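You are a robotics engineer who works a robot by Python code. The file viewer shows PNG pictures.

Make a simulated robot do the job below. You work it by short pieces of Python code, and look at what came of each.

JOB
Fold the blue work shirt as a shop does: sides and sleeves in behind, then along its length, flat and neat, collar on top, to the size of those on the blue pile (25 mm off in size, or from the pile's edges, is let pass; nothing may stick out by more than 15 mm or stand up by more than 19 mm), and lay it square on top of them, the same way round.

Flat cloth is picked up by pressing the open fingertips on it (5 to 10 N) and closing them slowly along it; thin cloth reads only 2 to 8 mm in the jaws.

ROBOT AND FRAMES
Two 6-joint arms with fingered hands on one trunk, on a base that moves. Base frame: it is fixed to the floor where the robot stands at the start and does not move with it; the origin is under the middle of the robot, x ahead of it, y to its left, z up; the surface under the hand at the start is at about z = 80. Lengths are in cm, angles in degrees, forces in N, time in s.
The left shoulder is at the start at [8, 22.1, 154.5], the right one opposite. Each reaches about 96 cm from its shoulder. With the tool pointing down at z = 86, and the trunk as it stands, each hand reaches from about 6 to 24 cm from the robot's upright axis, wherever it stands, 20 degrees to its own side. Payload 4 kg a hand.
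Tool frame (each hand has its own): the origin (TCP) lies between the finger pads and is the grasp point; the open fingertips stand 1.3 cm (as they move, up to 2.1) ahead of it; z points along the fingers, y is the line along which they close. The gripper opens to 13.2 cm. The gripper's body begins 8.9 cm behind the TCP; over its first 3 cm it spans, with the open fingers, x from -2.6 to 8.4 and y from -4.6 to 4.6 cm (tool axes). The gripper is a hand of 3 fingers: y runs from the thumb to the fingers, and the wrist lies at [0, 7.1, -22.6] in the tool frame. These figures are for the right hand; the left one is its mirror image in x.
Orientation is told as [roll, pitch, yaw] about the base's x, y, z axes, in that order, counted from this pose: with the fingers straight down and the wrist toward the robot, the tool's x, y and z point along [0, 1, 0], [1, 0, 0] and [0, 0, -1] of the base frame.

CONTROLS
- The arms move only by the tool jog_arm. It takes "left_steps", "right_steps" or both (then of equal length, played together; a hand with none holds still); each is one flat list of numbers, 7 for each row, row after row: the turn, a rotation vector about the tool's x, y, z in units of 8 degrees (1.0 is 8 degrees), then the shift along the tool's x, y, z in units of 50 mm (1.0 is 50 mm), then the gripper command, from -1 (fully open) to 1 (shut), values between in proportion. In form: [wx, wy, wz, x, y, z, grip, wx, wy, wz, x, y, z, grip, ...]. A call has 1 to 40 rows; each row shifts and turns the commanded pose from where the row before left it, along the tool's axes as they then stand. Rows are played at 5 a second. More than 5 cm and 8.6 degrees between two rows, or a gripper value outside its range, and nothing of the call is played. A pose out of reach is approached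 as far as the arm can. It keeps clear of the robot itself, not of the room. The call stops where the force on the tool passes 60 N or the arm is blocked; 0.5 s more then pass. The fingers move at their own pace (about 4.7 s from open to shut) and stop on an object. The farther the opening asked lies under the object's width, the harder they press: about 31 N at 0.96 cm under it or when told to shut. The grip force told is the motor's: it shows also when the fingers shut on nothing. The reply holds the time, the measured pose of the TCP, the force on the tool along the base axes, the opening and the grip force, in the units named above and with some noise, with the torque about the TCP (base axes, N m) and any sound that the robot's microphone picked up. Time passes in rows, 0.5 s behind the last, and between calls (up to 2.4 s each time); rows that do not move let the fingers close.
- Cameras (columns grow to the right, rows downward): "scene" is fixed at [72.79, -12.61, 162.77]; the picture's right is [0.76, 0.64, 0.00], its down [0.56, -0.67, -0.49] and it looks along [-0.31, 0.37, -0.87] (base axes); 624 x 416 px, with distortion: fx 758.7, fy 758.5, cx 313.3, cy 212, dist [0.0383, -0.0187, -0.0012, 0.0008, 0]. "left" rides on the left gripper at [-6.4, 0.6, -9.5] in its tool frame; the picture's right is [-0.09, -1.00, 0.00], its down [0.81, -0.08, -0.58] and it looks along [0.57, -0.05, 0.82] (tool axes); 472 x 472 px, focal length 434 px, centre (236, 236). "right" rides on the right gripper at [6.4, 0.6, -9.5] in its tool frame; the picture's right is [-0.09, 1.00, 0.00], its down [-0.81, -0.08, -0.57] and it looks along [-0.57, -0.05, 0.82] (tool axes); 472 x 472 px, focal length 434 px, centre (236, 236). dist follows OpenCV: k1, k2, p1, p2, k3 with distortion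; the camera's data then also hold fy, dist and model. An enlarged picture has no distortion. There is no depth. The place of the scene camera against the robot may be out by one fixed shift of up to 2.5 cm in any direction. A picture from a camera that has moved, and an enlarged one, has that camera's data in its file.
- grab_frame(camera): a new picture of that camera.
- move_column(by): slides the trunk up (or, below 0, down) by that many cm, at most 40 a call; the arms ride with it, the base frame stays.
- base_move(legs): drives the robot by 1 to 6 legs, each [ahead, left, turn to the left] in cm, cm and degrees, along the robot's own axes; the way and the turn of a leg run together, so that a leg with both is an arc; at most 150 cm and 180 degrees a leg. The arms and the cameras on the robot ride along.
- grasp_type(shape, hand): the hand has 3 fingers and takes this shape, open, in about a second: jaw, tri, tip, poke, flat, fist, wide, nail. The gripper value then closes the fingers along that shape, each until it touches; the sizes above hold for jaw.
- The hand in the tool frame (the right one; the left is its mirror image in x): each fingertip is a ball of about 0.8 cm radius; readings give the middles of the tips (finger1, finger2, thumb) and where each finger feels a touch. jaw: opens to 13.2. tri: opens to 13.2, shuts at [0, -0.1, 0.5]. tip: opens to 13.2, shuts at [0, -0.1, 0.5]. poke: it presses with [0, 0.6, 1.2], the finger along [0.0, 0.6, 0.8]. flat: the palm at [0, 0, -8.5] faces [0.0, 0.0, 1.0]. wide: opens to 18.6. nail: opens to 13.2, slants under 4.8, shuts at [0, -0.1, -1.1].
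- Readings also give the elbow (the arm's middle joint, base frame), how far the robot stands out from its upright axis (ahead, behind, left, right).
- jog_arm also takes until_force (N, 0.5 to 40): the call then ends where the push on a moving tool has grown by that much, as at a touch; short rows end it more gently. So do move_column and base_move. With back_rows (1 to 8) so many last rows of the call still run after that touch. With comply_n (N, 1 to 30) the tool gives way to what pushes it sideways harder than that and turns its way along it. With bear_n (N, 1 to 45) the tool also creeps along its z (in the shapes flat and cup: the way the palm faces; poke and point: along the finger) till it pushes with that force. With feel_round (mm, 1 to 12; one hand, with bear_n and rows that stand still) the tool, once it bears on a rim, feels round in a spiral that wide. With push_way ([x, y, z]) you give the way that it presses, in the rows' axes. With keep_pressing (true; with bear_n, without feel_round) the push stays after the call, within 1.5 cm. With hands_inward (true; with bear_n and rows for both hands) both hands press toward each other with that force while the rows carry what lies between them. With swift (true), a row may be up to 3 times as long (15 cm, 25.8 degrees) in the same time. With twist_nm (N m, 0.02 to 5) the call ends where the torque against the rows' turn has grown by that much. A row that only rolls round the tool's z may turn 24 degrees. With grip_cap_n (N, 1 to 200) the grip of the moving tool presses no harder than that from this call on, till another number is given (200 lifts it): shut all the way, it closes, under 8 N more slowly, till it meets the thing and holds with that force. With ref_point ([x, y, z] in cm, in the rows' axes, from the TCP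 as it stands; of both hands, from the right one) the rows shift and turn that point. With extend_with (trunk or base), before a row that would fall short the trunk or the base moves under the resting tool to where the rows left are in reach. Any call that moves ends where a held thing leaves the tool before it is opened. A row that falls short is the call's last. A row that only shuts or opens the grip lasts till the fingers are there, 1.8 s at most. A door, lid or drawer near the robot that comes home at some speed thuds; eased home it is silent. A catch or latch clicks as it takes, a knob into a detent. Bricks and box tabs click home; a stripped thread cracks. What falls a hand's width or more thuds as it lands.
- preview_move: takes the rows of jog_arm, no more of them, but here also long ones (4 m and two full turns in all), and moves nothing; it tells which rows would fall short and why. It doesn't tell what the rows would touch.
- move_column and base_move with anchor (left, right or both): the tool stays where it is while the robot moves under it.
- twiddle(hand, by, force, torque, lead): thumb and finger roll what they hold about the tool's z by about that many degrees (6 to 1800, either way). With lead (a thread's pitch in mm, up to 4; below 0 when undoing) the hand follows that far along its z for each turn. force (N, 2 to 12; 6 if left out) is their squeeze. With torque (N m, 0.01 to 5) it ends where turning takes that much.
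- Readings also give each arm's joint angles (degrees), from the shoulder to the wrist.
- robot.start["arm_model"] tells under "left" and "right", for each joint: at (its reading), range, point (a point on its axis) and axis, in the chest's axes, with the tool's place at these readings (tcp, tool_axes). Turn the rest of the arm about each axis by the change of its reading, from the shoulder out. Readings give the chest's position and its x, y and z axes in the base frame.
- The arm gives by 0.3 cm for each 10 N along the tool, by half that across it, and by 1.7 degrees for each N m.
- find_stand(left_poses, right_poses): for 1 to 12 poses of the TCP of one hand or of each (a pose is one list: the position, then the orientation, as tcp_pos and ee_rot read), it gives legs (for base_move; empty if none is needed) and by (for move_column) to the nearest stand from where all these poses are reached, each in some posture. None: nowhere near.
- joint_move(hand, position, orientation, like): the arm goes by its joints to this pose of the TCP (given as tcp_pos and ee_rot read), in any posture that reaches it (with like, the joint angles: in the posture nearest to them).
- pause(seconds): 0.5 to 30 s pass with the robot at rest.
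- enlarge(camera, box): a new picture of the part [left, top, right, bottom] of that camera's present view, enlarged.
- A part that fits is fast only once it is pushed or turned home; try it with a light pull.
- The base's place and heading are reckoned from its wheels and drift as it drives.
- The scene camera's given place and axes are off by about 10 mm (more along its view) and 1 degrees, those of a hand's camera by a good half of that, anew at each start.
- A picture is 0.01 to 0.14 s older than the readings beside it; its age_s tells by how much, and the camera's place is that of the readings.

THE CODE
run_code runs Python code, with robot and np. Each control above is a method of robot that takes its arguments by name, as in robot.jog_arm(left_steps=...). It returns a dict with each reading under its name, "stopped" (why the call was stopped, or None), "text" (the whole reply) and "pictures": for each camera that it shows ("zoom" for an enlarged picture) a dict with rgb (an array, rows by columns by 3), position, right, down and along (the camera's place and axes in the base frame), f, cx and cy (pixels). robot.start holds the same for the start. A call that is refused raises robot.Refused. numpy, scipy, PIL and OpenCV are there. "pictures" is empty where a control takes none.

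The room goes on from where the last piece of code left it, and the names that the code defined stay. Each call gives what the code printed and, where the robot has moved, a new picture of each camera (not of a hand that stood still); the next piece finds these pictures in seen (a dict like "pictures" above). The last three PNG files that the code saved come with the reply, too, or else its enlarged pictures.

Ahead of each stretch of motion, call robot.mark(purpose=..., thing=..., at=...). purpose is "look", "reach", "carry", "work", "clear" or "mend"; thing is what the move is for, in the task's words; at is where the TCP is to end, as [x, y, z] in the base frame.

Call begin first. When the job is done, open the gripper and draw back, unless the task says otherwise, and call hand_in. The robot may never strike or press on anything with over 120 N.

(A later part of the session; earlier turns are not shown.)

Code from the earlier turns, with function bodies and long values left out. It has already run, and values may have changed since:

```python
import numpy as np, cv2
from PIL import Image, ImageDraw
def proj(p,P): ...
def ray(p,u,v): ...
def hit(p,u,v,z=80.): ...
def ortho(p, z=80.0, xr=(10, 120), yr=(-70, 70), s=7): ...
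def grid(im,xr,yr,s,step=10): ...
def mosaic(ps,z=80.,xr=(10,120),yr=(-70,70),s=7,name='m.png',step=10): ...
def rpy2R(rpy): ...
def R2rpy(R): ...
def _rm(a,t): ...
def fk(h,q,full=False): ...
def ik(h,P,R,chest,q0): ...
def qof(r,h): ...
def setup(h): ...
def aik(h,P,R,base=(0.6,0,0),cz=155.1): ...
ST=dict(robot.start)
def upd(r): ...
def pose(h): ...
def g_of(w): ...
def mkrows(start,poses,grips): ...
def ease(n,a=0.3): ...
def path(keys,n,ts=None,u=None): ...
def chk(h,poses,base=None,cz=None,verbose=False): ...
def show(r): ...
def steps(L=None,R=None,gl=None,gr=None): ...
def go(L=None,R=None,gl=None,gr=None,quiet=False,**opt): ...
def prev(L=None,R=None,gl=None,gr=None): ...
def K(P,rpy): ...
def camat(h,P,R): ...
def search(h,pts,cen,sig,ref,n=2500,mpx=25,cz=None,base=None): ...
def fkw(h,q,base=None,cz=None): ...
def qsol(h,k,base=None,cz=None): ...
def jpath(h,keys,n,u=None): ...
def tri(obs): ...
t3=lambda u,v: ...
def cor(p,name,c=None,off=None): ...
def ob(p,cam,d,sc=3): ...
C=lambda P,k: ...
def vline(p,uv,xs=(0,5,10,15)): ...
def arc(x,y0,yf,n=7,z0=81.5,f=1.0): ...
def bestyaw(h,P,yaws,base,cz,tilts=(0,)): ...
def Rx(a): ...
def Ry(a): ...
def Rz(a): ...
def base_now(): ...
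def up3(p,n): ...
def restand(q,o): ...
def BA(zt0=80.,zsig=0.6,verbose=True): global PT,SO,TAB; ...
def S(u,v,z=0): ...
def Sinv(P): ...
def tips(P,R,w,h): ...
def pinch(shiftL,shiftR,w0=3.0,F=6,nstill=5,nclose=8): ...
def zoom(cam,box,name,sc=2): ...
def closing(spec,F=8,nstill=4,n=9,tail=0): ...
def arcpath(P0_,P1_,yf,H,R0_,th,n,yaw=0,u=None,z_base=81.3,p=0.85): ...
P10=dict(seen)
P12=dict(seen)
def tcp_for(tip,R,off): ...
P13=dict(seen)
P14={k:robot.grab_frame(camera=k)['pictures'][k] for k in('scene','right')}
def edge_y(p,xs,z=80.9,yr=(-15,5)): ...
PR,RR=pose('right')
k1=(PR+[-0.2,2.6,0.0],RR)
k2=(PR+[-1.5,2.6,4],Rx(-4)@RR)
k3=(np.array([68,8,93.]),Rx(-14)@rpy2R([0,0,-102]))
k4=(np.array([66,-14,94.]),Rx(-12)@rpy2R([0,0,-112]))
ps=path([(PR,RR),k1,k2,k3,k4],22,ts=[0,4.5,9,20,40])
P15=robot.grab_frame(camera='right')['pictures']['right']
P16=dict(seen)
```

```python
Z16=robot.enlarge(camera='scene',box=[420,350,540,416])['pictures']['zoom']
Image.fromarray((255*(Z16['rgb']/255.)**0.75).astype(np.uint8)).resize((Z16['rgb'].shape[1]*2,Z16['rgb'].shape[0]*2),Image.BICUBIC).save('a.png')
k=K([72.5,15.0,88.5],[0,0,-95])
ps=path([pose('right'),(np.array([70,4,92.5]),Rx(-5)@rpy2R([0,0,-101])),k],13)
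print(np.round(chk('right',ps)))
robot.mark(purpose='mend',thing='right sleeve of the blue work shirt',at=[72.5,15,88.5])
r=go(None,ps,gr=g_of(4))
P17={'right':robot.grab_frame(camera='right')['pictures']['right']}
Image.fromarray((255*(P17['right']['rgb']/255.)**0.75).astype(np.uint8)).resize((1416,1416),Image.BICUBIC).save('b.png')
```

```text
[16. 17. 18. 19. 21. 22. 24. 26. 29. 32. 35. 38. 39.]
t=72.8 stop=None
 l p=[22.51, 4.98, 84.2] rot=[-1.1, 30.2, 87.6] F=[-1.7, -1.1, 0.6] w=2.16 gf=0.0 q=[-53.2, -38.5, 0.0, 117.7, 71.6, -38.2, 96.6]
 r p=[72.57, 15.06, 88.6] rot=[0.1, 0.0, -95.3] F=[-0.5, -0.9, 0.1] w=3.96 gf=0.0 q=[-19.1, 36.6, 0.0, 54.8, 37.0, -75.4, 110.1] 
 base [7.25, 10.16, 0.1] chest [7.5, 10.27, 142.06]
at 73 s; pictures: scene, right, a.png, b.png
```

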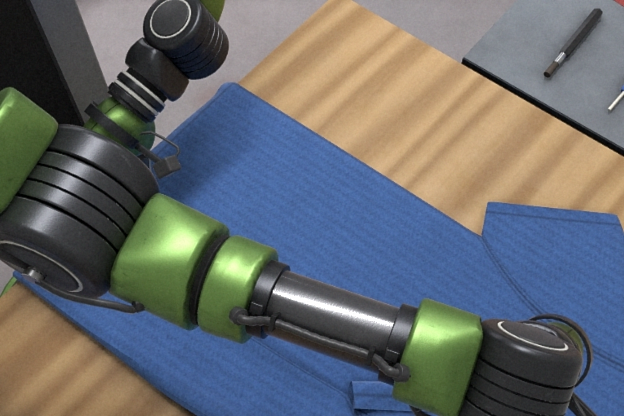

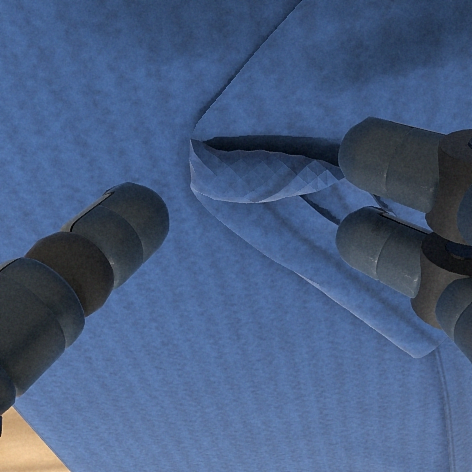

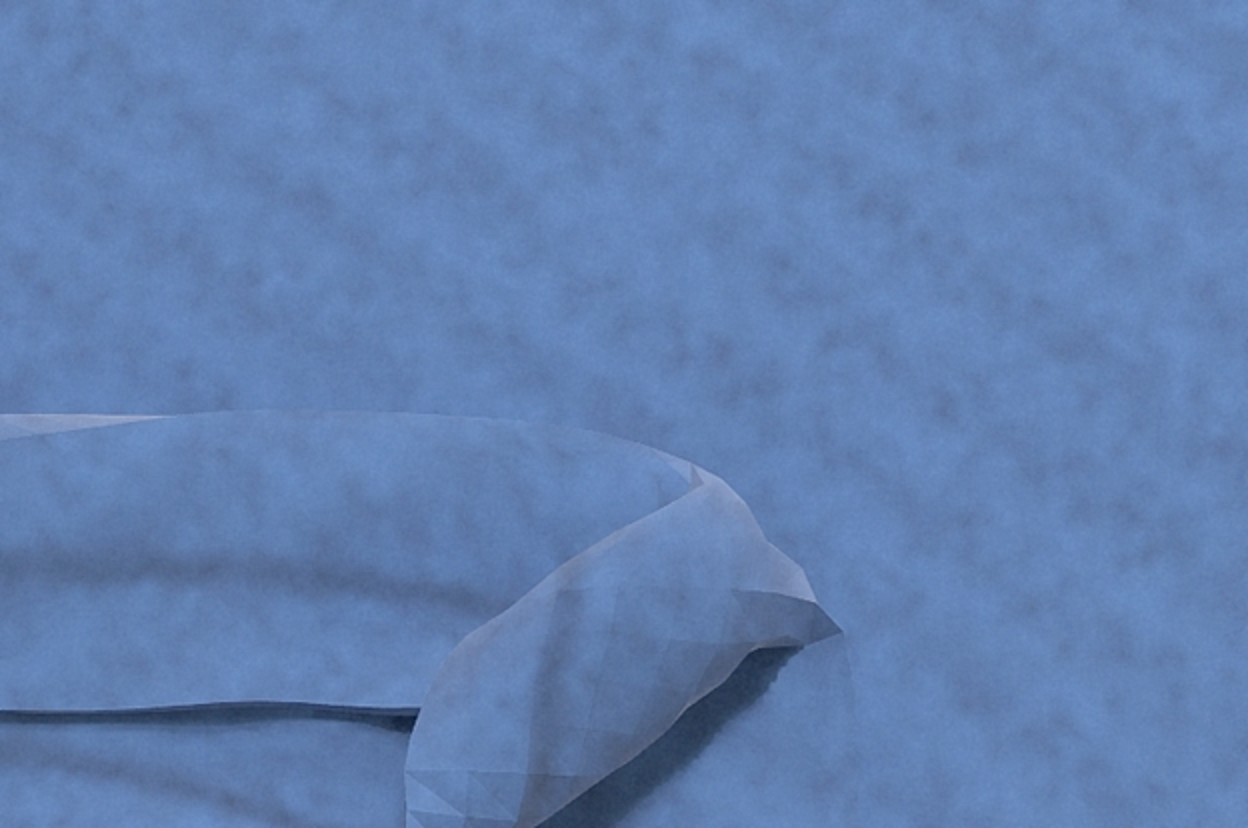

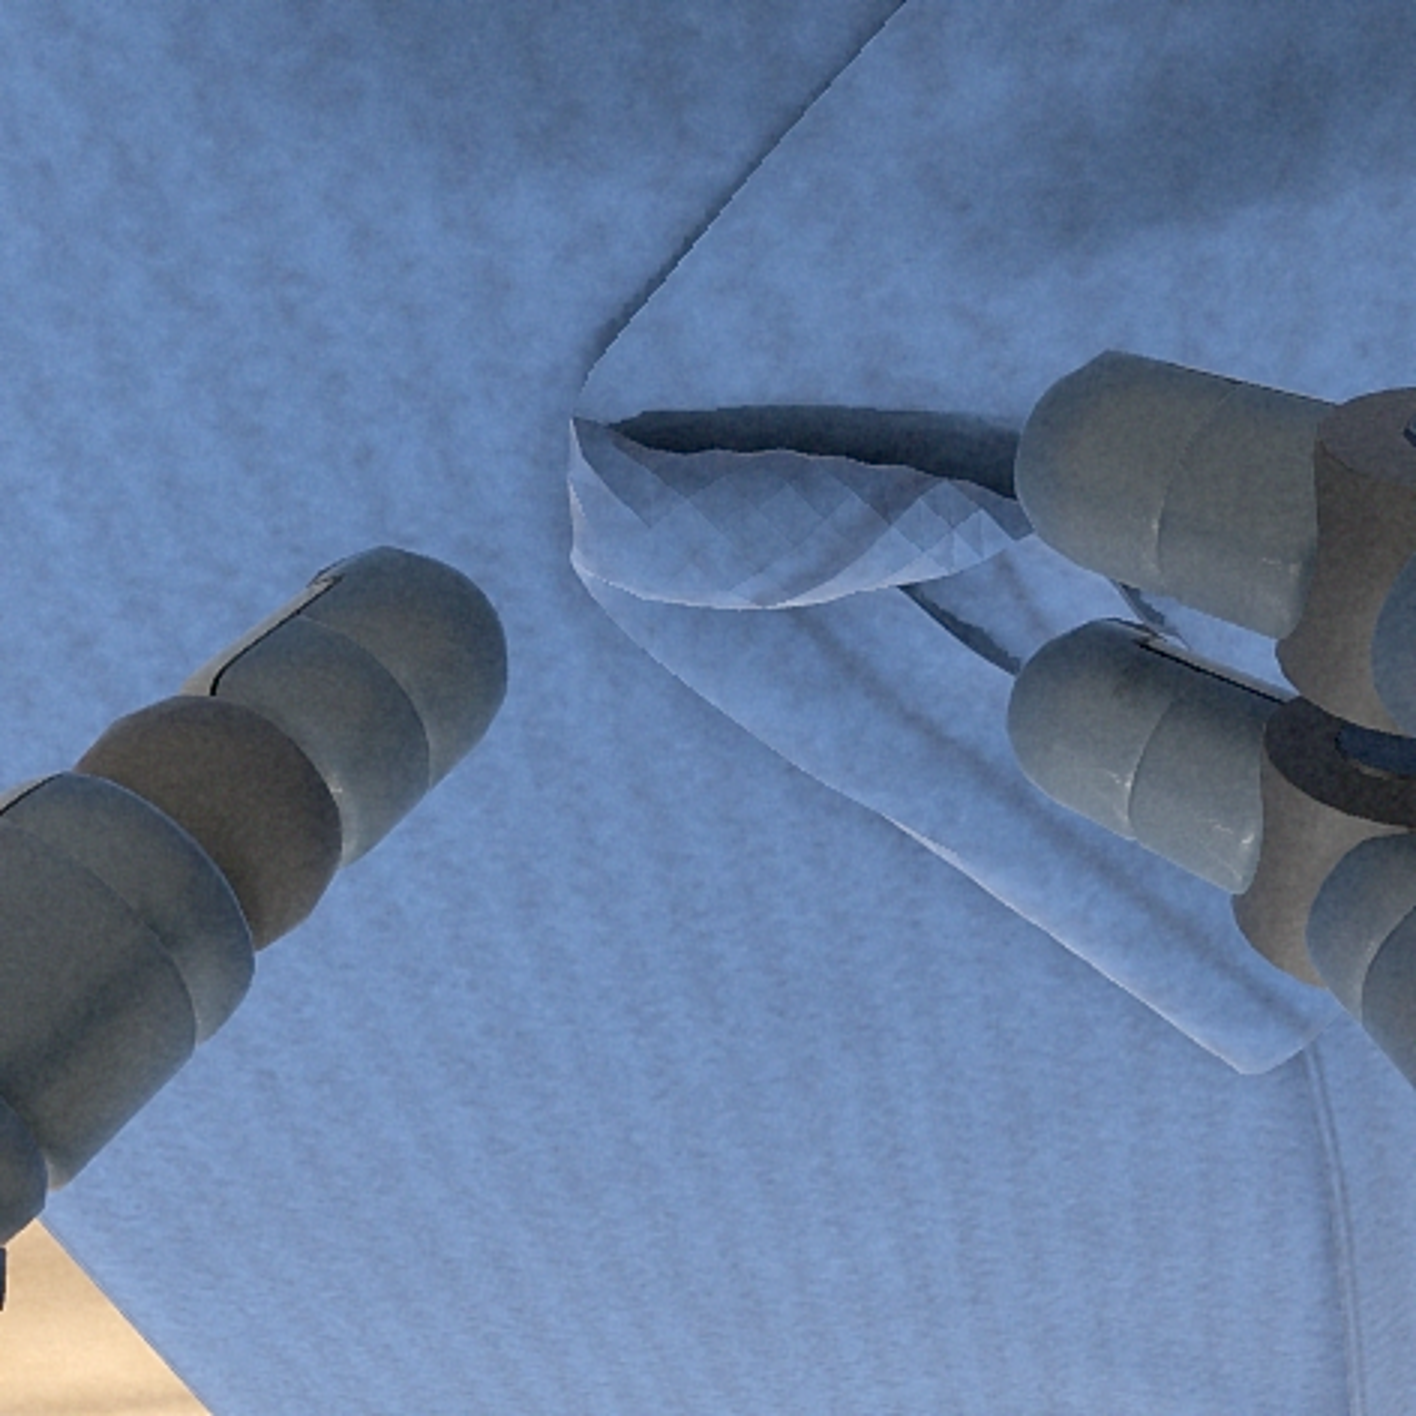

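```python
def zc(p,cam): # calibrated zoom picture: same mount error
    return cor(p,cam)
print(np.round(Z16['right'],3),np.round(Z16['along'],3),Z16['f'],Z16['cx'],Z16['cy'],Z16.get('dist'))
t2=lambda u,v:np.array([(u+.5)/2-.5,(v+.5)/2-.5])
zs=cor(Z16,'scene'); pr=C(P17,'right')
for n,a,b in(('A',(843,632),(572,418)),('B',(705,480),(575,562)),('hemline',(555,595),(790,600)),('edge',(750,650),(660,448)),('lipedge',(415,708),(905,587))):
    X,e=tri([(zs,t2(*a)),(pr,t3(*b))]); print(n,np.round(X,2),e)
X,e=tri([(C(P16,'scene'),np.array([351.6,381.5])),(pr,t3(1245,1073))]); print('C',np.round(X,2),e)
mosaic([pr],z=81.6,xr=(56,80),yr=(0,24),s=36,name='a.png',step=2);
```

```text
[0.765 0.644 0.   ] [-0.313  0.371 -0.874] 3968.6 -556.4 -685.1 None
A [71.84 17.39 81.26] [[-0.1, -0.4], [0.2, -0.2]]
B [69.84 17.81 81.35] [[0.6, -2.0], [0.9, -0.6]]
hemline [69.46 15.1  82.82] [[-1.4, 7.5], [-3.0, 2.6]]
edge [71.26 16.43 81.49] [[-1.0, 4.9], [-1.9, 1.7]]
lipedge [68.98 13.53 82.09] [[-0.4, 4.1], [-1.4, 1.4]]
C [58.13  8.57 82.16] [[-0.1, 0.4], [-0.6, 0.5]]
at 73 s; pictures: a.png
```

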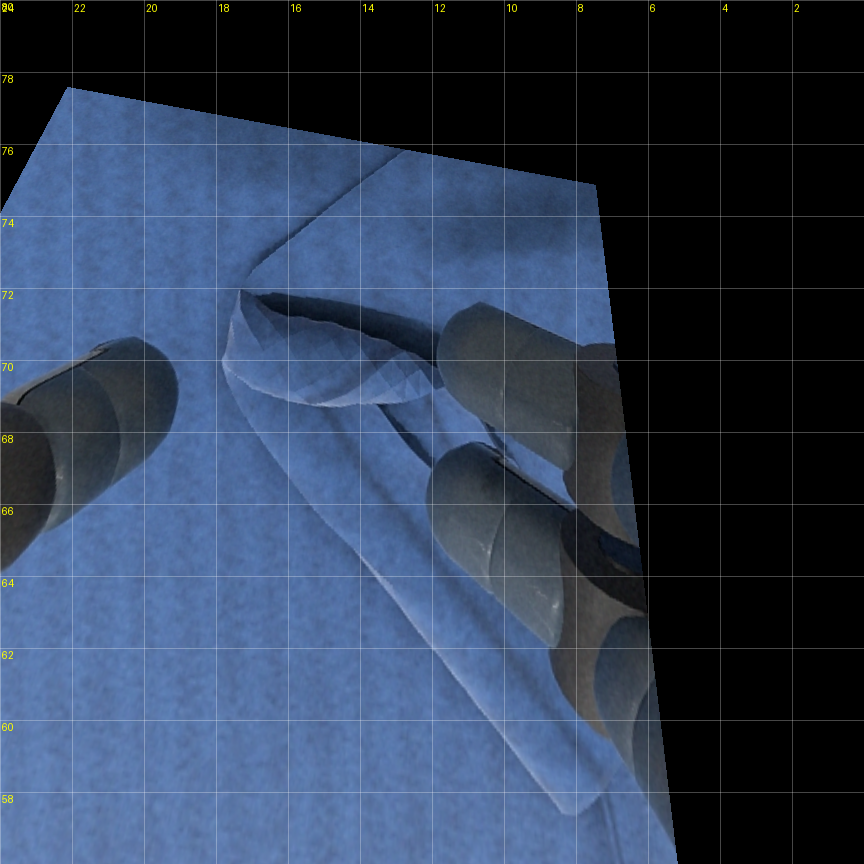

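```python
for yaw in(-10,-20,-30,-40,-150,-160):
    print(yaw,np.round(chk('right',[K(p,[0,0,yaw]) for p in([69.8,12.8,82.4],[69.8,12.8,86],[70.3,16,86.5],[71,20.5,83.5])])))
im=P17['right']['rgb'].copy()
for t in tips(np.array([69.9,12.9,82.8]),rpy2R([0,0,-22]),3.2,'right'):
    uv=proj(pr,t); cv2.circle(im,tuple(int(x) for x in uv),20,(255,255,0),1); cv2.circle(im,tuple(int(x) for x in uv),2,(255,0,0),-1); print(np.round(t,1))
Image.fromarray(im).resize((944,944)).save('a.png')
```

```text
-10 [-99 -99 -99 -99]
-20 [-99 -99 -99 -99]
-30 [-99 -99 -99 -99]
-40 [-99.  15. -99. -99.]
-150 [ 1. -0. -3. -8.]
-160 [-2. -2.  1.  7.]
[72.6 13.1 81.5]
[71.7 10.9 81.5]
[67.6 13.8 81.5]
at 73 s; pictures: a.png
```

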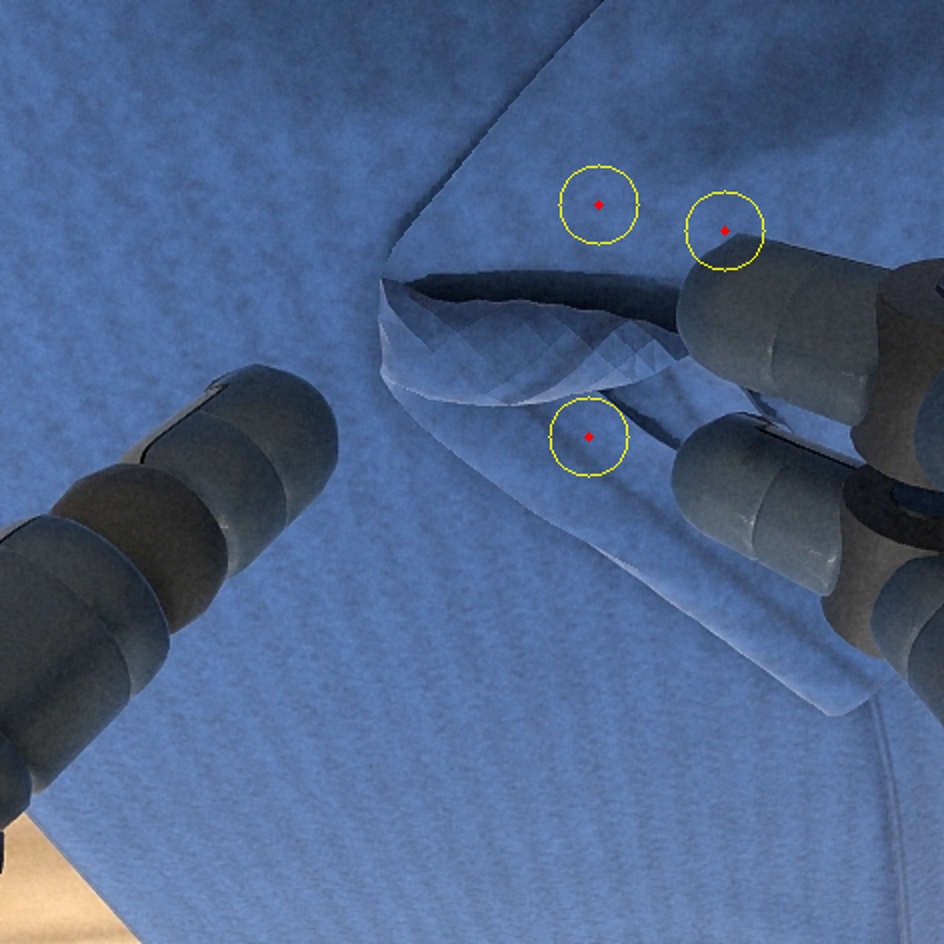

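```python
for yaw in(130,140,145,150):
    print(yaw,np.round(chk('left',[K(p,[0,0,yaw]) for p in([69.8,12.8,82.4],[69.8,12.8,86],[70.3,16,86.5],[71,20.5,83.5])])))
def links(h,k,base=None,cz=None):
    base=base or base_now(); c=(ST['chest position'][2] if cz is None else cz)-0.55
    q=qsol(h,k,base,cz); P,R,pts=fk(h,q,True); T=lambda p:Rz(base[2])@p+np.array([base[0],base[1],c])
    sh,el,wr=T(pts[1]),T(pts[2]),T(pts[4]); palm=k[0]+k[1]@np.array([0,0,-12]); cam=k[0]+k[1]@np.array([6.4 if h=='right' else -6.4,0.6,-10])
    o=[]
    for a,b,ra,rb in((sh,el,6,7),(el,wr,7,6),(wr,palm,7,5),(palm,k[0],5,3),(palm,cam,3,2.5)):
        for t in np.linspace(0,1,7): o.append(np.r_[a+(b-a)*t,ra+(rb-ra)*t])
    return np.array(o)
def gap(kL,kR,base=None,cz=None):
    a,b=links('left',kL,base,cz),links('right',kR,base,cz)
    return (np.linalg.norm(a[:,None,:3]-b[None,:,:3],axis=2)-a[:,None,3]-b[None,:,3]).min()
n=28
pR=path([pose('right'),K([64,-4,93],[0,-10,-110]),K([42,-8,93],[0,-8,-122]),K([25,8,91],[0,0,-100]),K([21.5,27,87.5],[0,0,-82])],n,ts=[0,1,2.1,3.2,4.3])
pL=path([pose('left'),K([28,20,89],[0,15,105]),K([46,28,90],[0,0,122]),K([63,20,90],[0,0,132]),K([70.2,13,87.5],[0,0,142])],n,ts=[0,1,2.1,3.2,4.3])
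print(np.round(chk('left',pL)));print(np.round(chk('right',pR)))
print([round(gap(a,b)) for a,b in zip(pL,pR)])
prev(pL,pR);
```

```text
130 [34. 31. 34. 41.]
140 [21. 19. 22. 29.]
145 [14. 12. 16. 23.]
150 [ 7.  6. 10. 17.]
[26. 24. 22. 19. 16. 14. 12. 11. 11. 12. 14. 16. 20. 23. 27. 30. 32. 34.
 32. 29. 27. 25. 23. 21. 19. 18. 17. 16.]
[38. 35. 31. 28. 24. 21. 19. 17. 16. 16. 15. 16. 17. 13.  9.  6.  5.  4.
  6.  8. 10. 11. 10. 10. 11. 12. 13. 14.]
[17, 17, 18, 18, 19, 20, 21, 23, 24, 26, 27, 25, 25, 25, 25, 25, 21, 17, 13, 10, 7, 5, 3, 1, 0, -1, -2, -3]
right hand would fall short: row 28 (row 28: the arm would meet the other arm; short by 0.7 cm and 1.0 degrees; the last pose is in reach with the trunk moved by -20.0 cm; with extend_with the robot looks for a place from which the rows are in reach)
left fingertips at the last pose, as now bent (base frame): [[69.4, 15.0, 87.0], [68.0, 13.1, 87.1], [71.8, 11.7, 87.1]]
right fingertips at the last pose, as now bent (base frame): [[23.1, 24.3, 86.8], [20.7, 23.9, 86.7], [21.1, 29.7, 86.8]]
at 73 s; pictures: scene
```

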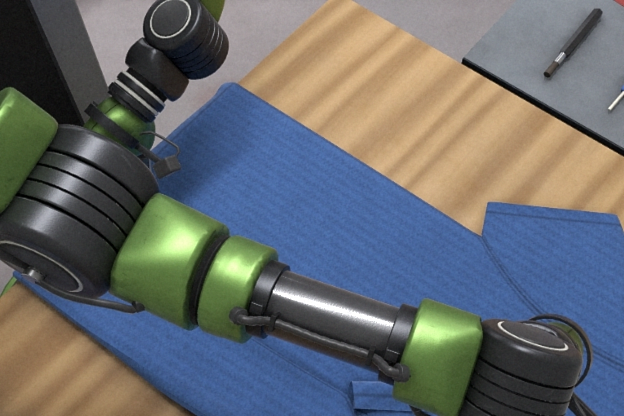

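```python
n=26
pR=path([pose('right'),K([64,-4,93],[0,-10,-110]),K([46,-7,92],[0,-8,-120]),K([29,3,89],[0,0,-108])],n,ts=[0,1,2.1,3.3])
pL=path([pose('left'),K([28,20,89],[0,15,105]),K([46,28,90],[0,0,122]),K([63,20,90],[0,0,134]),K([70.2,13,86.5],[0,0,145])],n,ts=[0,1,2.1,3.2,4.1])
print(np.round(chk('left',pL)).min(),np.round(chk('right',pR)).min(),min(round(gap(a,b)) for a,b in zip(pL,pR)))
r=prev(pL,pR)
if 'fall short' not in r['text']:
    robot.mark(purpose='mend',thing='tip of the right sleeve of the blue work shirt',at=[70.2,13,86.5])
    r=go(pL,pR,g_of(3.2),g_of(4.6))
```

```text
11.0 9.0 13
every row is in reach
left fingertips at the last pose, as now bent (base frame): [[69.3, 15.0, 85.9], [67.9, 13.1, 86.0], [71.8, 11.8, 86.1]]
right fingertips at the last pose, as now bent (base frame): [[29.3, -0.1, 88.3], [27.0, 0.6, 88.3], [29.9, 5.7, 88.4]]
t=79.4 stop=None
 l p=[70.19, 12.91, 86.51] rot=[-0.4, -0.1, 144.8] F=[-1.3, 1.5, 0.7] w=3.08 gf=0.1 q=[-17.8, 21.1, 0.0, 76.5, 12.8, -59.5, 159.4]
 r p=[29.06, 2.91, 88.82] rot=[0.1, 0.0, -107.9] F=[0.0, -0.3, 0.4] w=4.56 gf=0.0 q=[-35.4, -38.7, 0.0, 136.7, 24.5, -66.0, 139.9] 
 base [7.25, 10.16, 0.1] chest [7.47, 10.1, 142.06]
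at 79 s; pictures: scene, right, left
```

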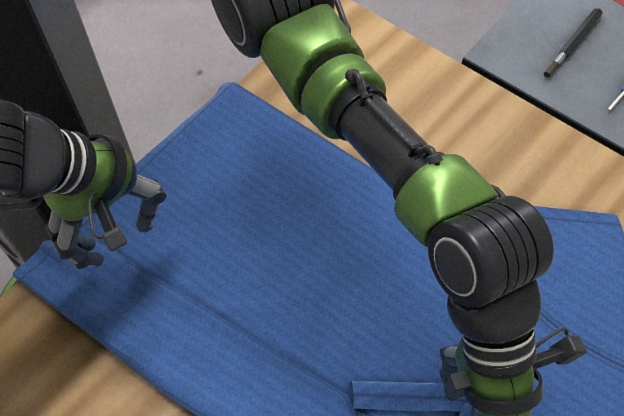

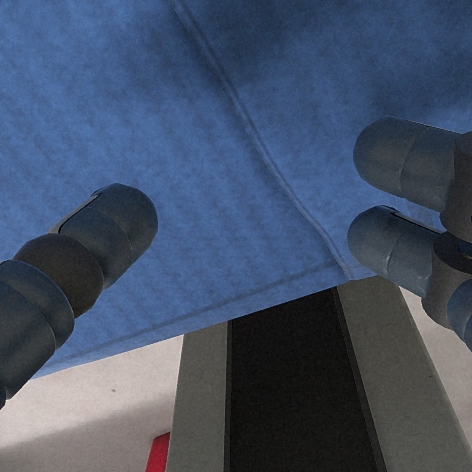

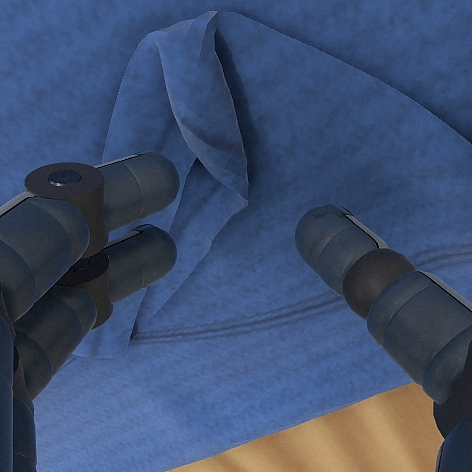

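```python
P18=dict(seen); pl=C(P18,'left')
zoom('left',[40,0,400,380],'a.png',sc=3)
mosaic([pl],z=81.6,xr=(56,80),yr=(0,24),s=36,name='b.png',step=2);
print(np.round(hit(pl,247,205,81.6),2),np.round(hit(pl,247,205,82.2),2),proj(pr,hit(pl,247,205,81.6))*3,proj(pr,hit(pl,247,205,82.2))*3)
```

```text
[69.58 11.2  81.6 ] [69.74 11.52 82.2 ] [1067.20902369  505.22817094] [1052.15438639  519.46951044]
at 79 s; pictures: a.png, b.png
```

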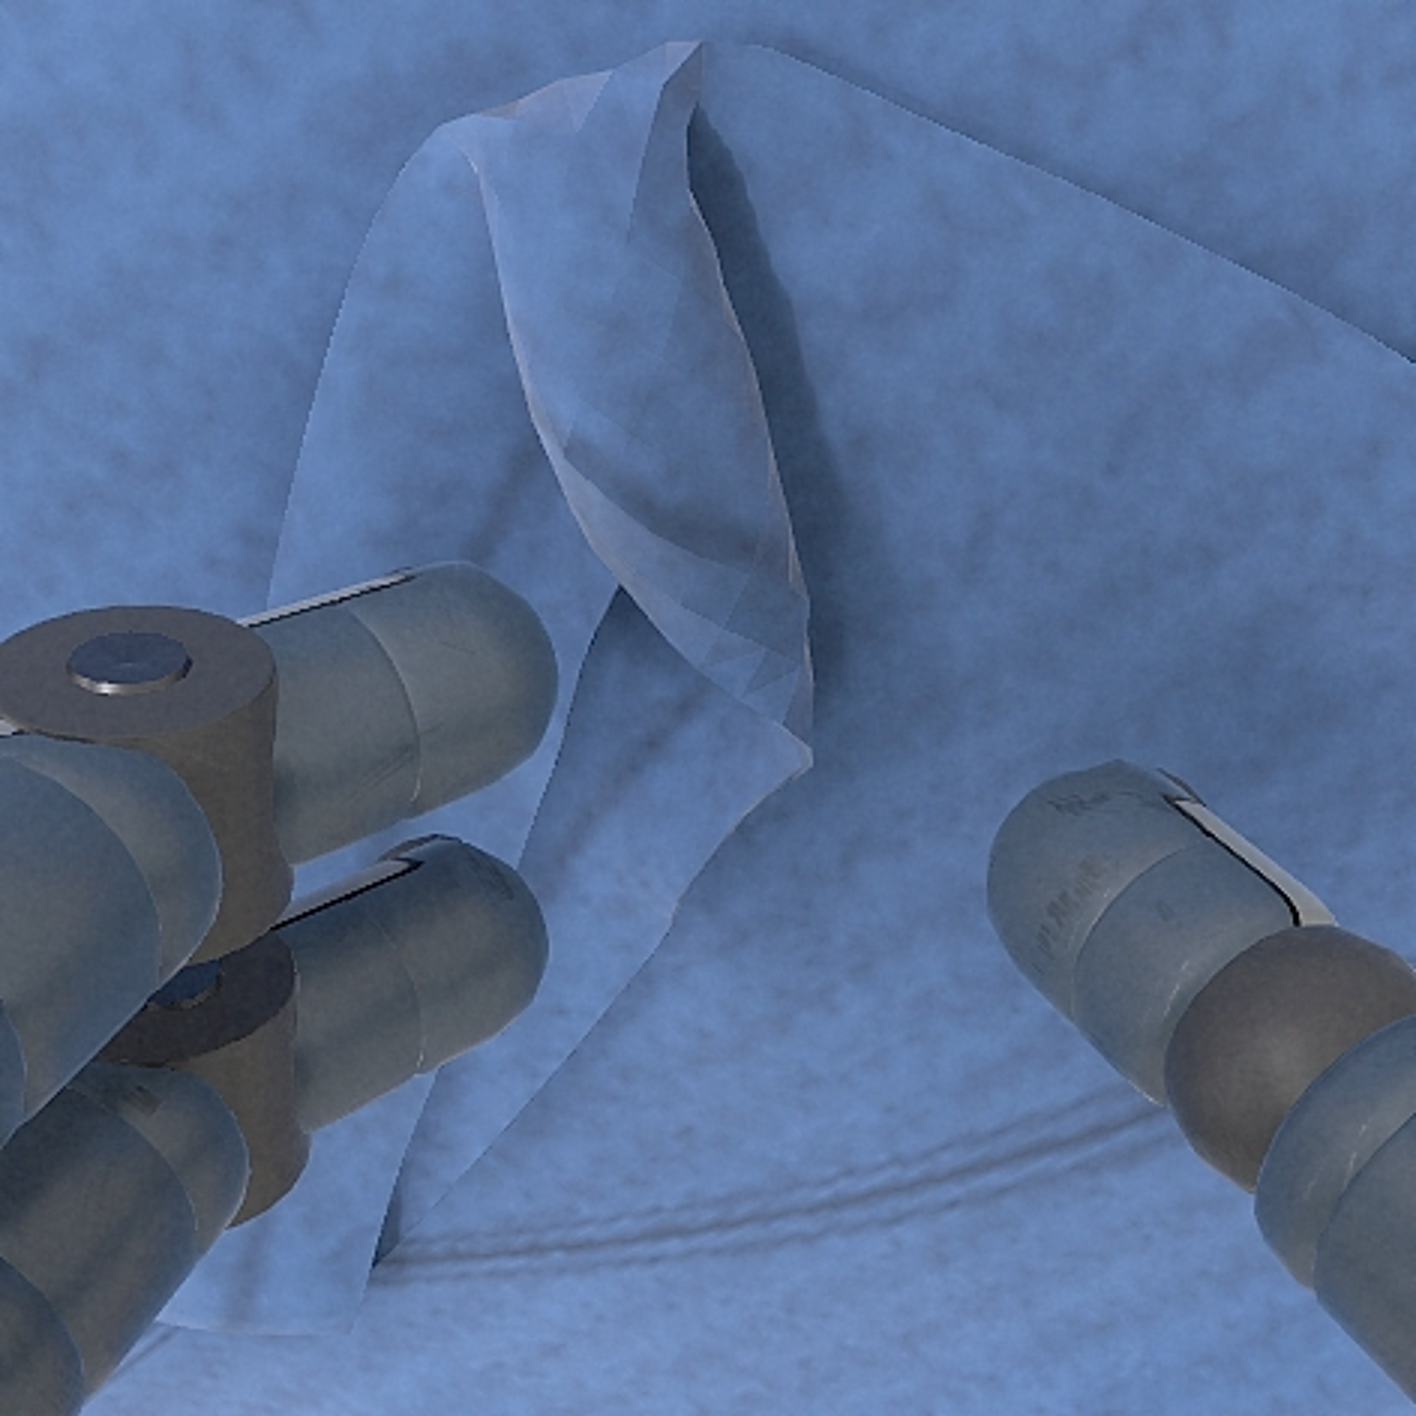

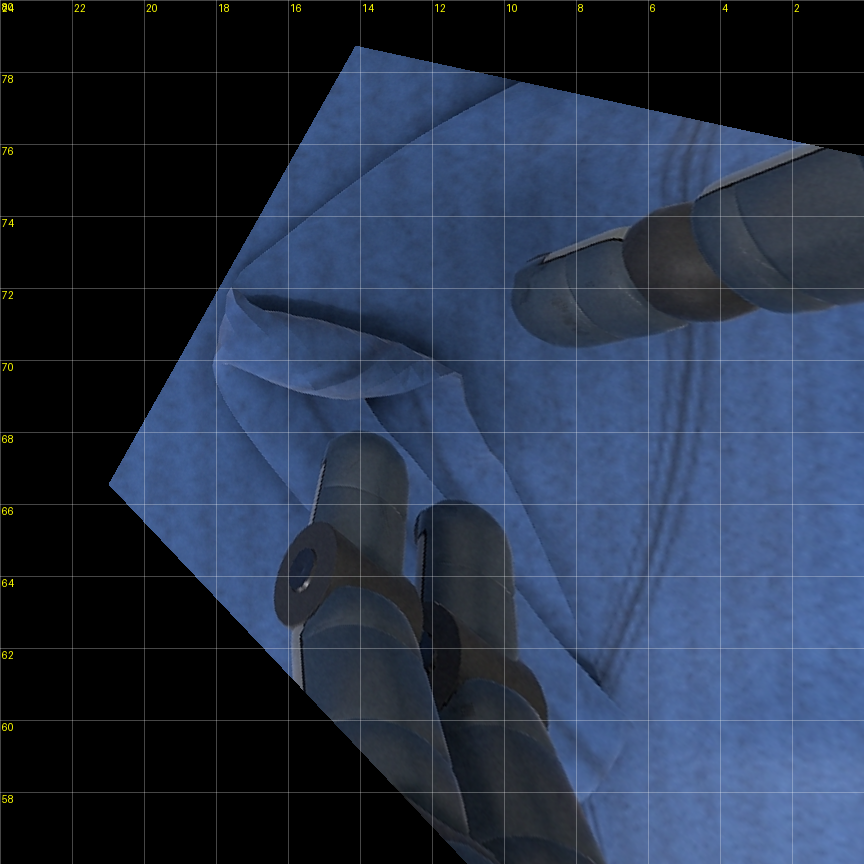

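```python
k=K([69.8,12.8,82.45],[0,0,146])
ps=path([pose('left'),k],6)+[k]*9
gs=[g_of(3.2)]*6+[g_of(w) for w in(2.7,2.2,1.7,1.2,.6,0,0,0,0)]
robot.mark(purpose='mend',thing='tip of the right sleeve of the blue work shirt',at=[69.8,12.8,82.45])
r=go(ps,None,gl=gs); print(r['left_fingertips'])
```

```text
t=83.1 stop=None
 l p=[69.78, 12.85, 82.5] rot=[0.2, 0.0, 146.1] F=[-1.5, 0.6, 0.9] w=1.0 gf=30.8 q=[-17.9, 20.7, 0.0, 70.4, 13.4, -52.9, 159.3]
 r p=[29.06, 2.91, 88.82] rot=[0.1, 0.0, -107.9] F=[-0.1, -0.7, 0.5] w=4.56 gf=0.1 q=[-35.4, -38.6, 0.0, 136.7, 24.5, -66.1, 139.9] 
 base [7.25, 10.16, 0.1] chest [7.46, 10.1, 142.06]
[[-1.22, 0.65, 0.26], [1.16, 0.43, 0.1], [0.02, -0.5, -0.08]]
at 83 s; pictures: scene, left
```

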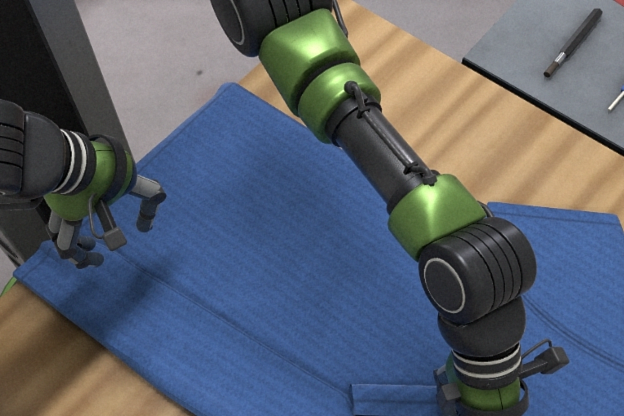

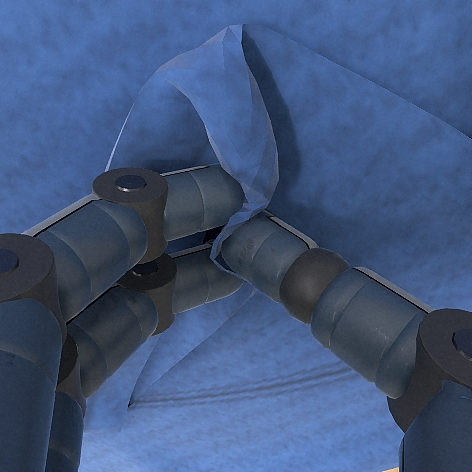

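```python
PL,RL=pose('left')
ks=[(PL,RL),(np.array([70.0,13.6,86.3]),Rx(-15)@RL),(np.array([69.8,17,87.2]),Rx(-38)@Rz(-4)@RL),(np.array([69.4,20.0,84.3]),Rx(-55)@Rz(-8)@RL)]
ps=path(ks,16,ts=[0,1,2,3.1])
print(np.round(chk('left',ps)))
robot.mark(purpose='mend',thing='tip of the right sleeve of the blue work shirt',at=[69.4,20,84.3])
r=go(ps,None)
```

```text
[13. 14. 15. 17. 18. 21. 26. 31. 36. 41. 45. 49. 45. 39. 34. 30.]
t=86.9 stop=None
 l p=[69.41, 20.07, 84.33] rot=[47.1, 33.0, 152.9] F=[-2.7, -0.3, 0.6] w=0.84 gf=30.5 q=[10.1, 25.3, 0.0, 42.7, 92.2, -71.3, 106.4]
 r p=[29.06, 2.96, 88.82] rot=[0.1, -0.1, -107.9] F=[-0.1, -0.8, 0.5] w=4.56 gf=0.1 q=[-35.4, -38.7, 0.0, 136.7, 24.5, -66.0, 139.9] 
 base [7.25, 10.16, 0.1] chest [7.47, 10.18, 142.06]
at 87 s; pictures: scene, left
```

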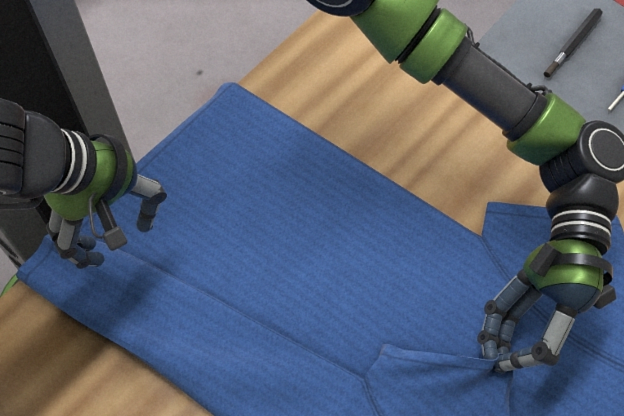

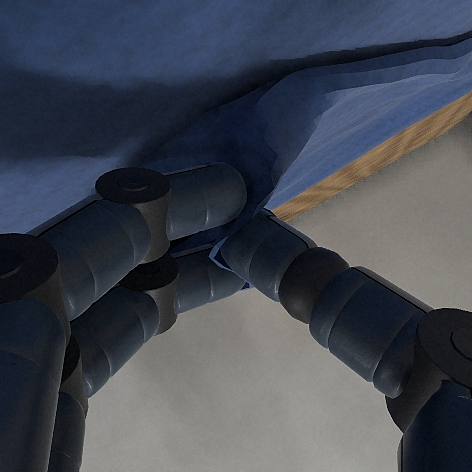

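```python
P19=dict(seen)
mosaic([C(P19,'scene')],z=80.9,xr=(14,80),yr=(-20,50),s=14,name='c.png',step=5);
zoom('scene',[340,310,560,416],'a.png');
```

```text
at 87 s; pictures: c.png, a.png
```

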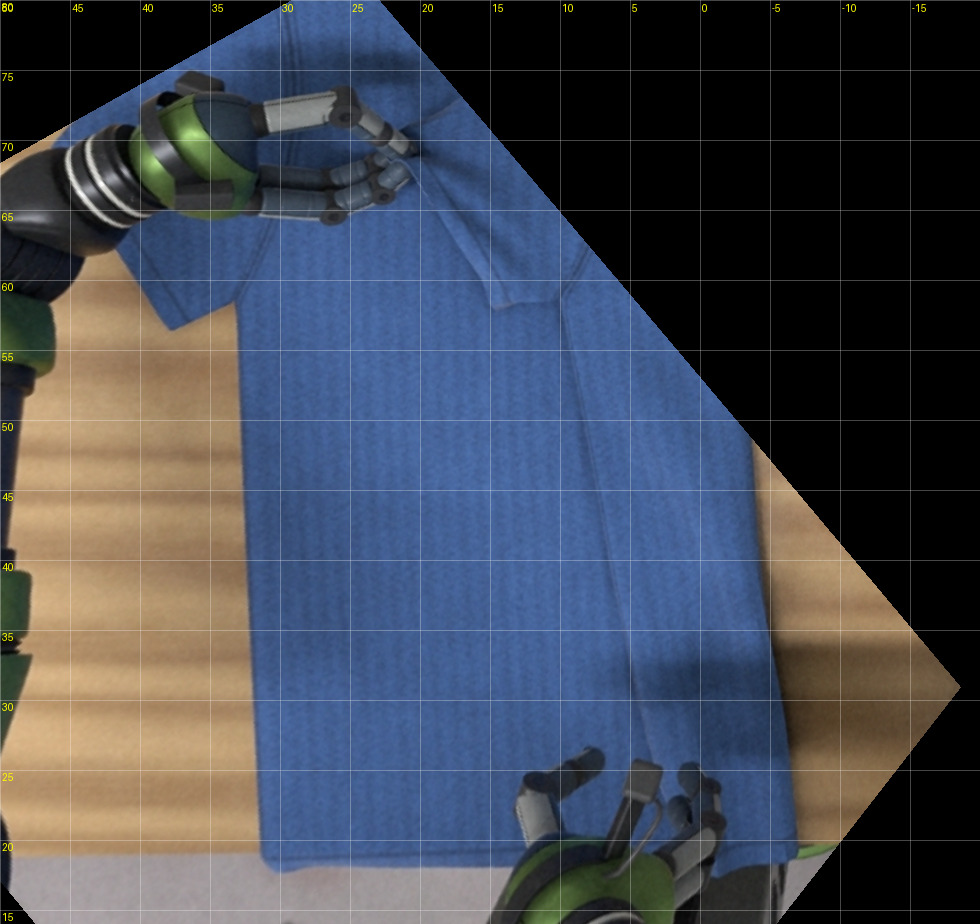

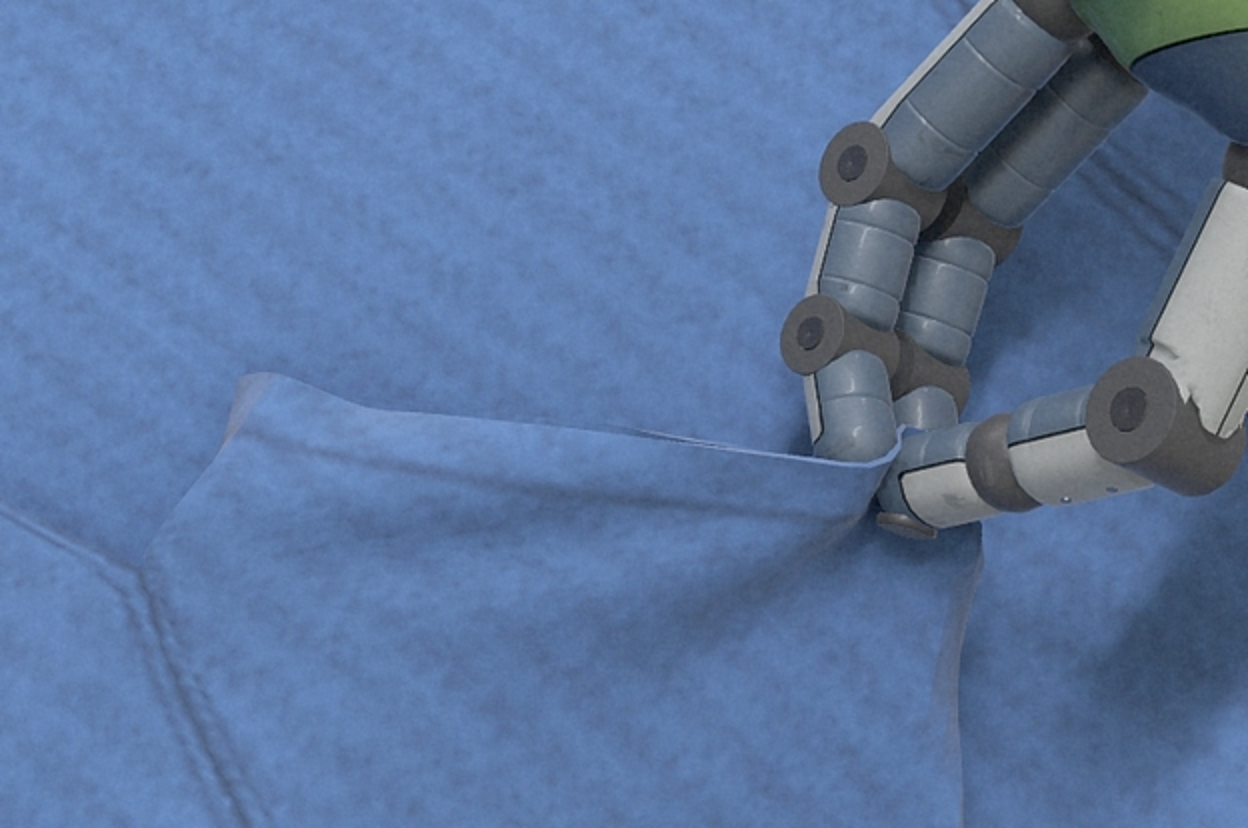

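```python
PL,RL=pose('left')
Rb=Rx(55)@RL
def Rt(th): return Rx(-th)@Rb
up=[(PL,RL),(np.array([69.6,15.0,90.5]),Rt(46)),(np.array([69.9,6.5,98.0]),Rt(36)),(np.array([70.2,-2,101.0]),Rt(28)),(np.array([70.3,-6.2,101.2]),Rt(26))]
ps=path(up,18)
print(np.round(chk('left',ps)),min(round(gap(a,pose('right'))) for a in ps))
r=prev(ps,None)
if 'fall short' not in r['text']:
    robot.mark(purpose='mend',thing='right sleeve of the blue work shirt',at=[70.3,-6.2,101.2])
    r=go(ps,None)
    P20={'scene':robot.grab_frame(camera='scene')['pictures']['scene']}
    mosaic([C(P20,'scene')],z=80.9,xr=(14,80),yr=(-20,50),s=14,name='c.png',step=5);
```

```text
[34. 40. 46. 49. 43. 39. 34. 30. 25. 22. 18. 15. 12.  9.  7.  6.  5.  4.] 11
every row is in reach
left fingertips at the last pose, as now bent (base frame): [[70.6, -5.2, 100.2], [69.3, -7.0, 101.3], [70.6, -6.5, 101.3]]
t=91.0 stop=None
 l p=[70.27, -6.32, 101.09] rot=[20.3, 17.0, 141.3] F=[-1.5, 1.1, 0.4] w=0.8 gf=31.1 q=[-26.4, 29.7, 0.0, 80.1, 31.3, -57.6, 168.1]
 r p=[29.06, 2.87, 88.81] rot=[0.1, 0.0, -107.9] F=[-0.2, -0.6, 0.5] w=4.56 gf=0.0 q=[-35.4, -38.7, 0.0, 136.7, 24.5, -66.0, 139.9] 
 base [7.25, 10.16, 0.1] chest [7.48, 10.04, 142.06]
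at 92 s; pictures: scene, left, c.png
```

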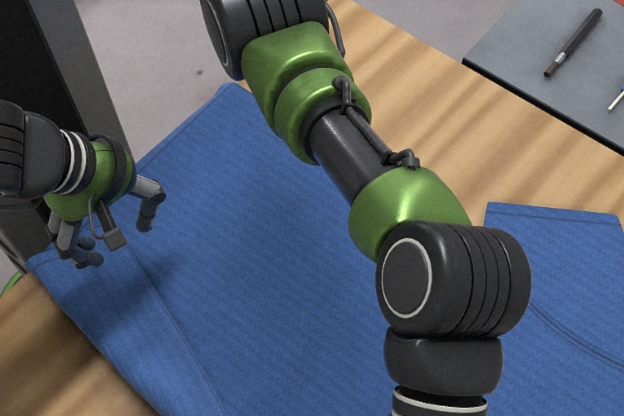

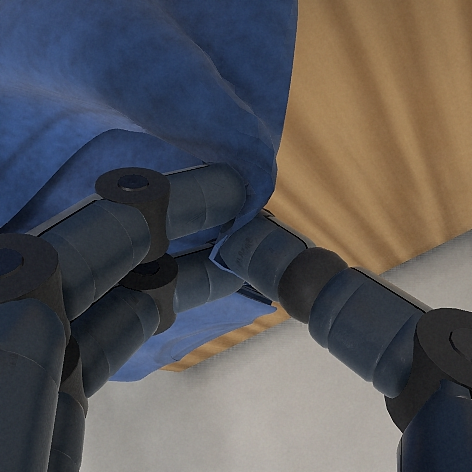

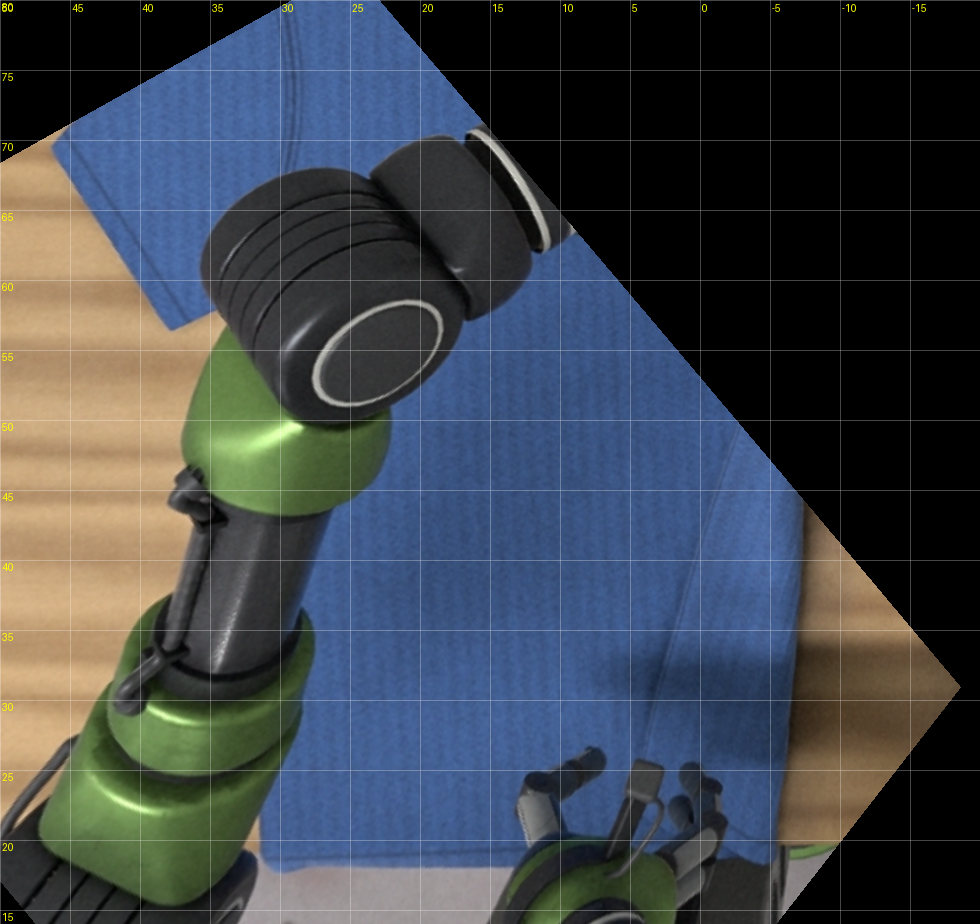

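```python
dn=[pose('left'),(np.array([69.9,1.0,99.8]),Rt(30)),(np.array([69.3,8.5,95.0]),Rt(38)),(np.array([68.9,13.3,88.8]),Rt(47)),(np.array([68.7,14.8,84.0]),Rt(52))]
ps=path(dn,18)
print(np.round(chk('left',ps)))
robot.mark(purpose='mend',thing='right sleeve of the blue work shirt',at=[68.7,14.8,84])
r=go(ps,None)
P21={'scene':robot.grab_frame(camera='scene')['pictures']['scene']}
mosaic([C(P21,'scene')],z=80.9,xr=(14,80),yr=(-20,50),s=14,name='c.png',step=5);
```

```text
[ 5.  6.  7.  9. 11. 13. 16. 20. 23. 27. 31. 36. 41. 46. 51. 46. 41. 38.]
t=96.3 stop=None
 l p=[68.72, 14.93, 84.12] rot=[43.8, 31.5, 151.2] F=[-2.5, 0.0, 0.9] w=0.78 gf=31.4 q=[3.6, 20.9, 0.0, 51.4, 89.9, -64.0, 110.6]
 r p=[29.06, 2.95, 88.82] rot=[0.1, -0.1, -107.9] F=[0.0, -0.7, 0.5] w=4.56 gf=0.0 q=[-35.4, -38.7, 0.0, 136.7, 24.5, -66.0, 139.9] 
 base [7.25, 10.16, 0.1] chest [7.47, 10.16, 142.06]
at 97 s; pictures: scene, left, c.png
```

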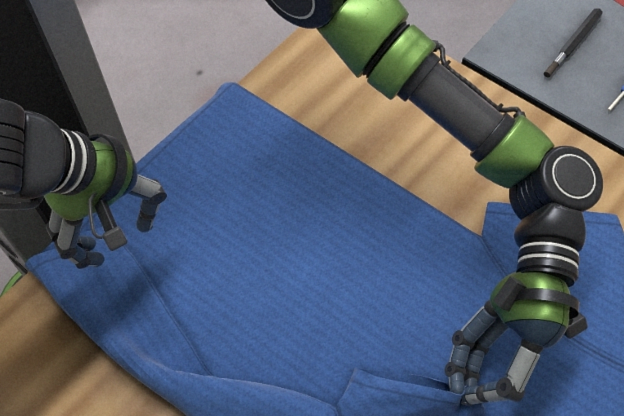

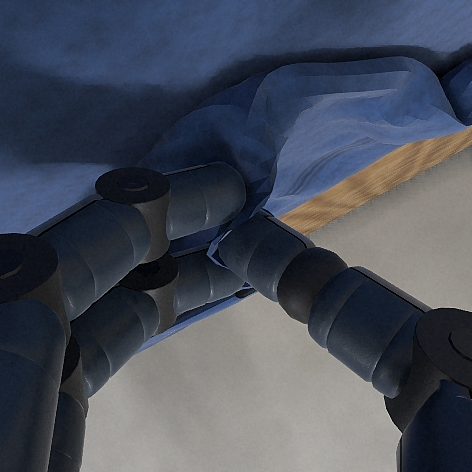

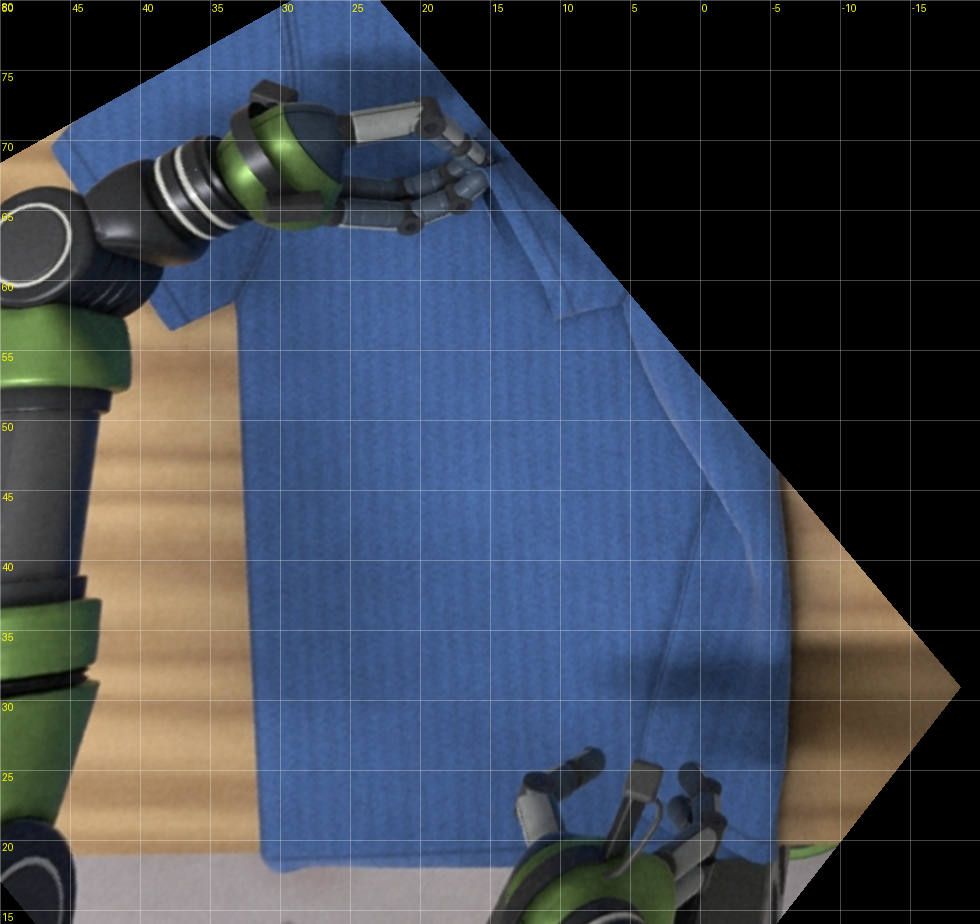

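```python
P21['right']=robot.grab_frame(camera='right')['pictures']['right']
Image.fromarray((255*(P21['right']['rgb']/255.)**0.75).astype(np.uint8)).resize((944,944),Image.BICUBIC).save('a.png')
mosaic([C(P21,'scene'),C(P21,'right')],z=80.9,xr=(14,50),yr=(-12,16),s=26,name='b.png',step=2);
zoom('scene',[0,220,360,416],'c.png');
```

```text
at 98 s; pictures: a.png, b.png, c.png
```

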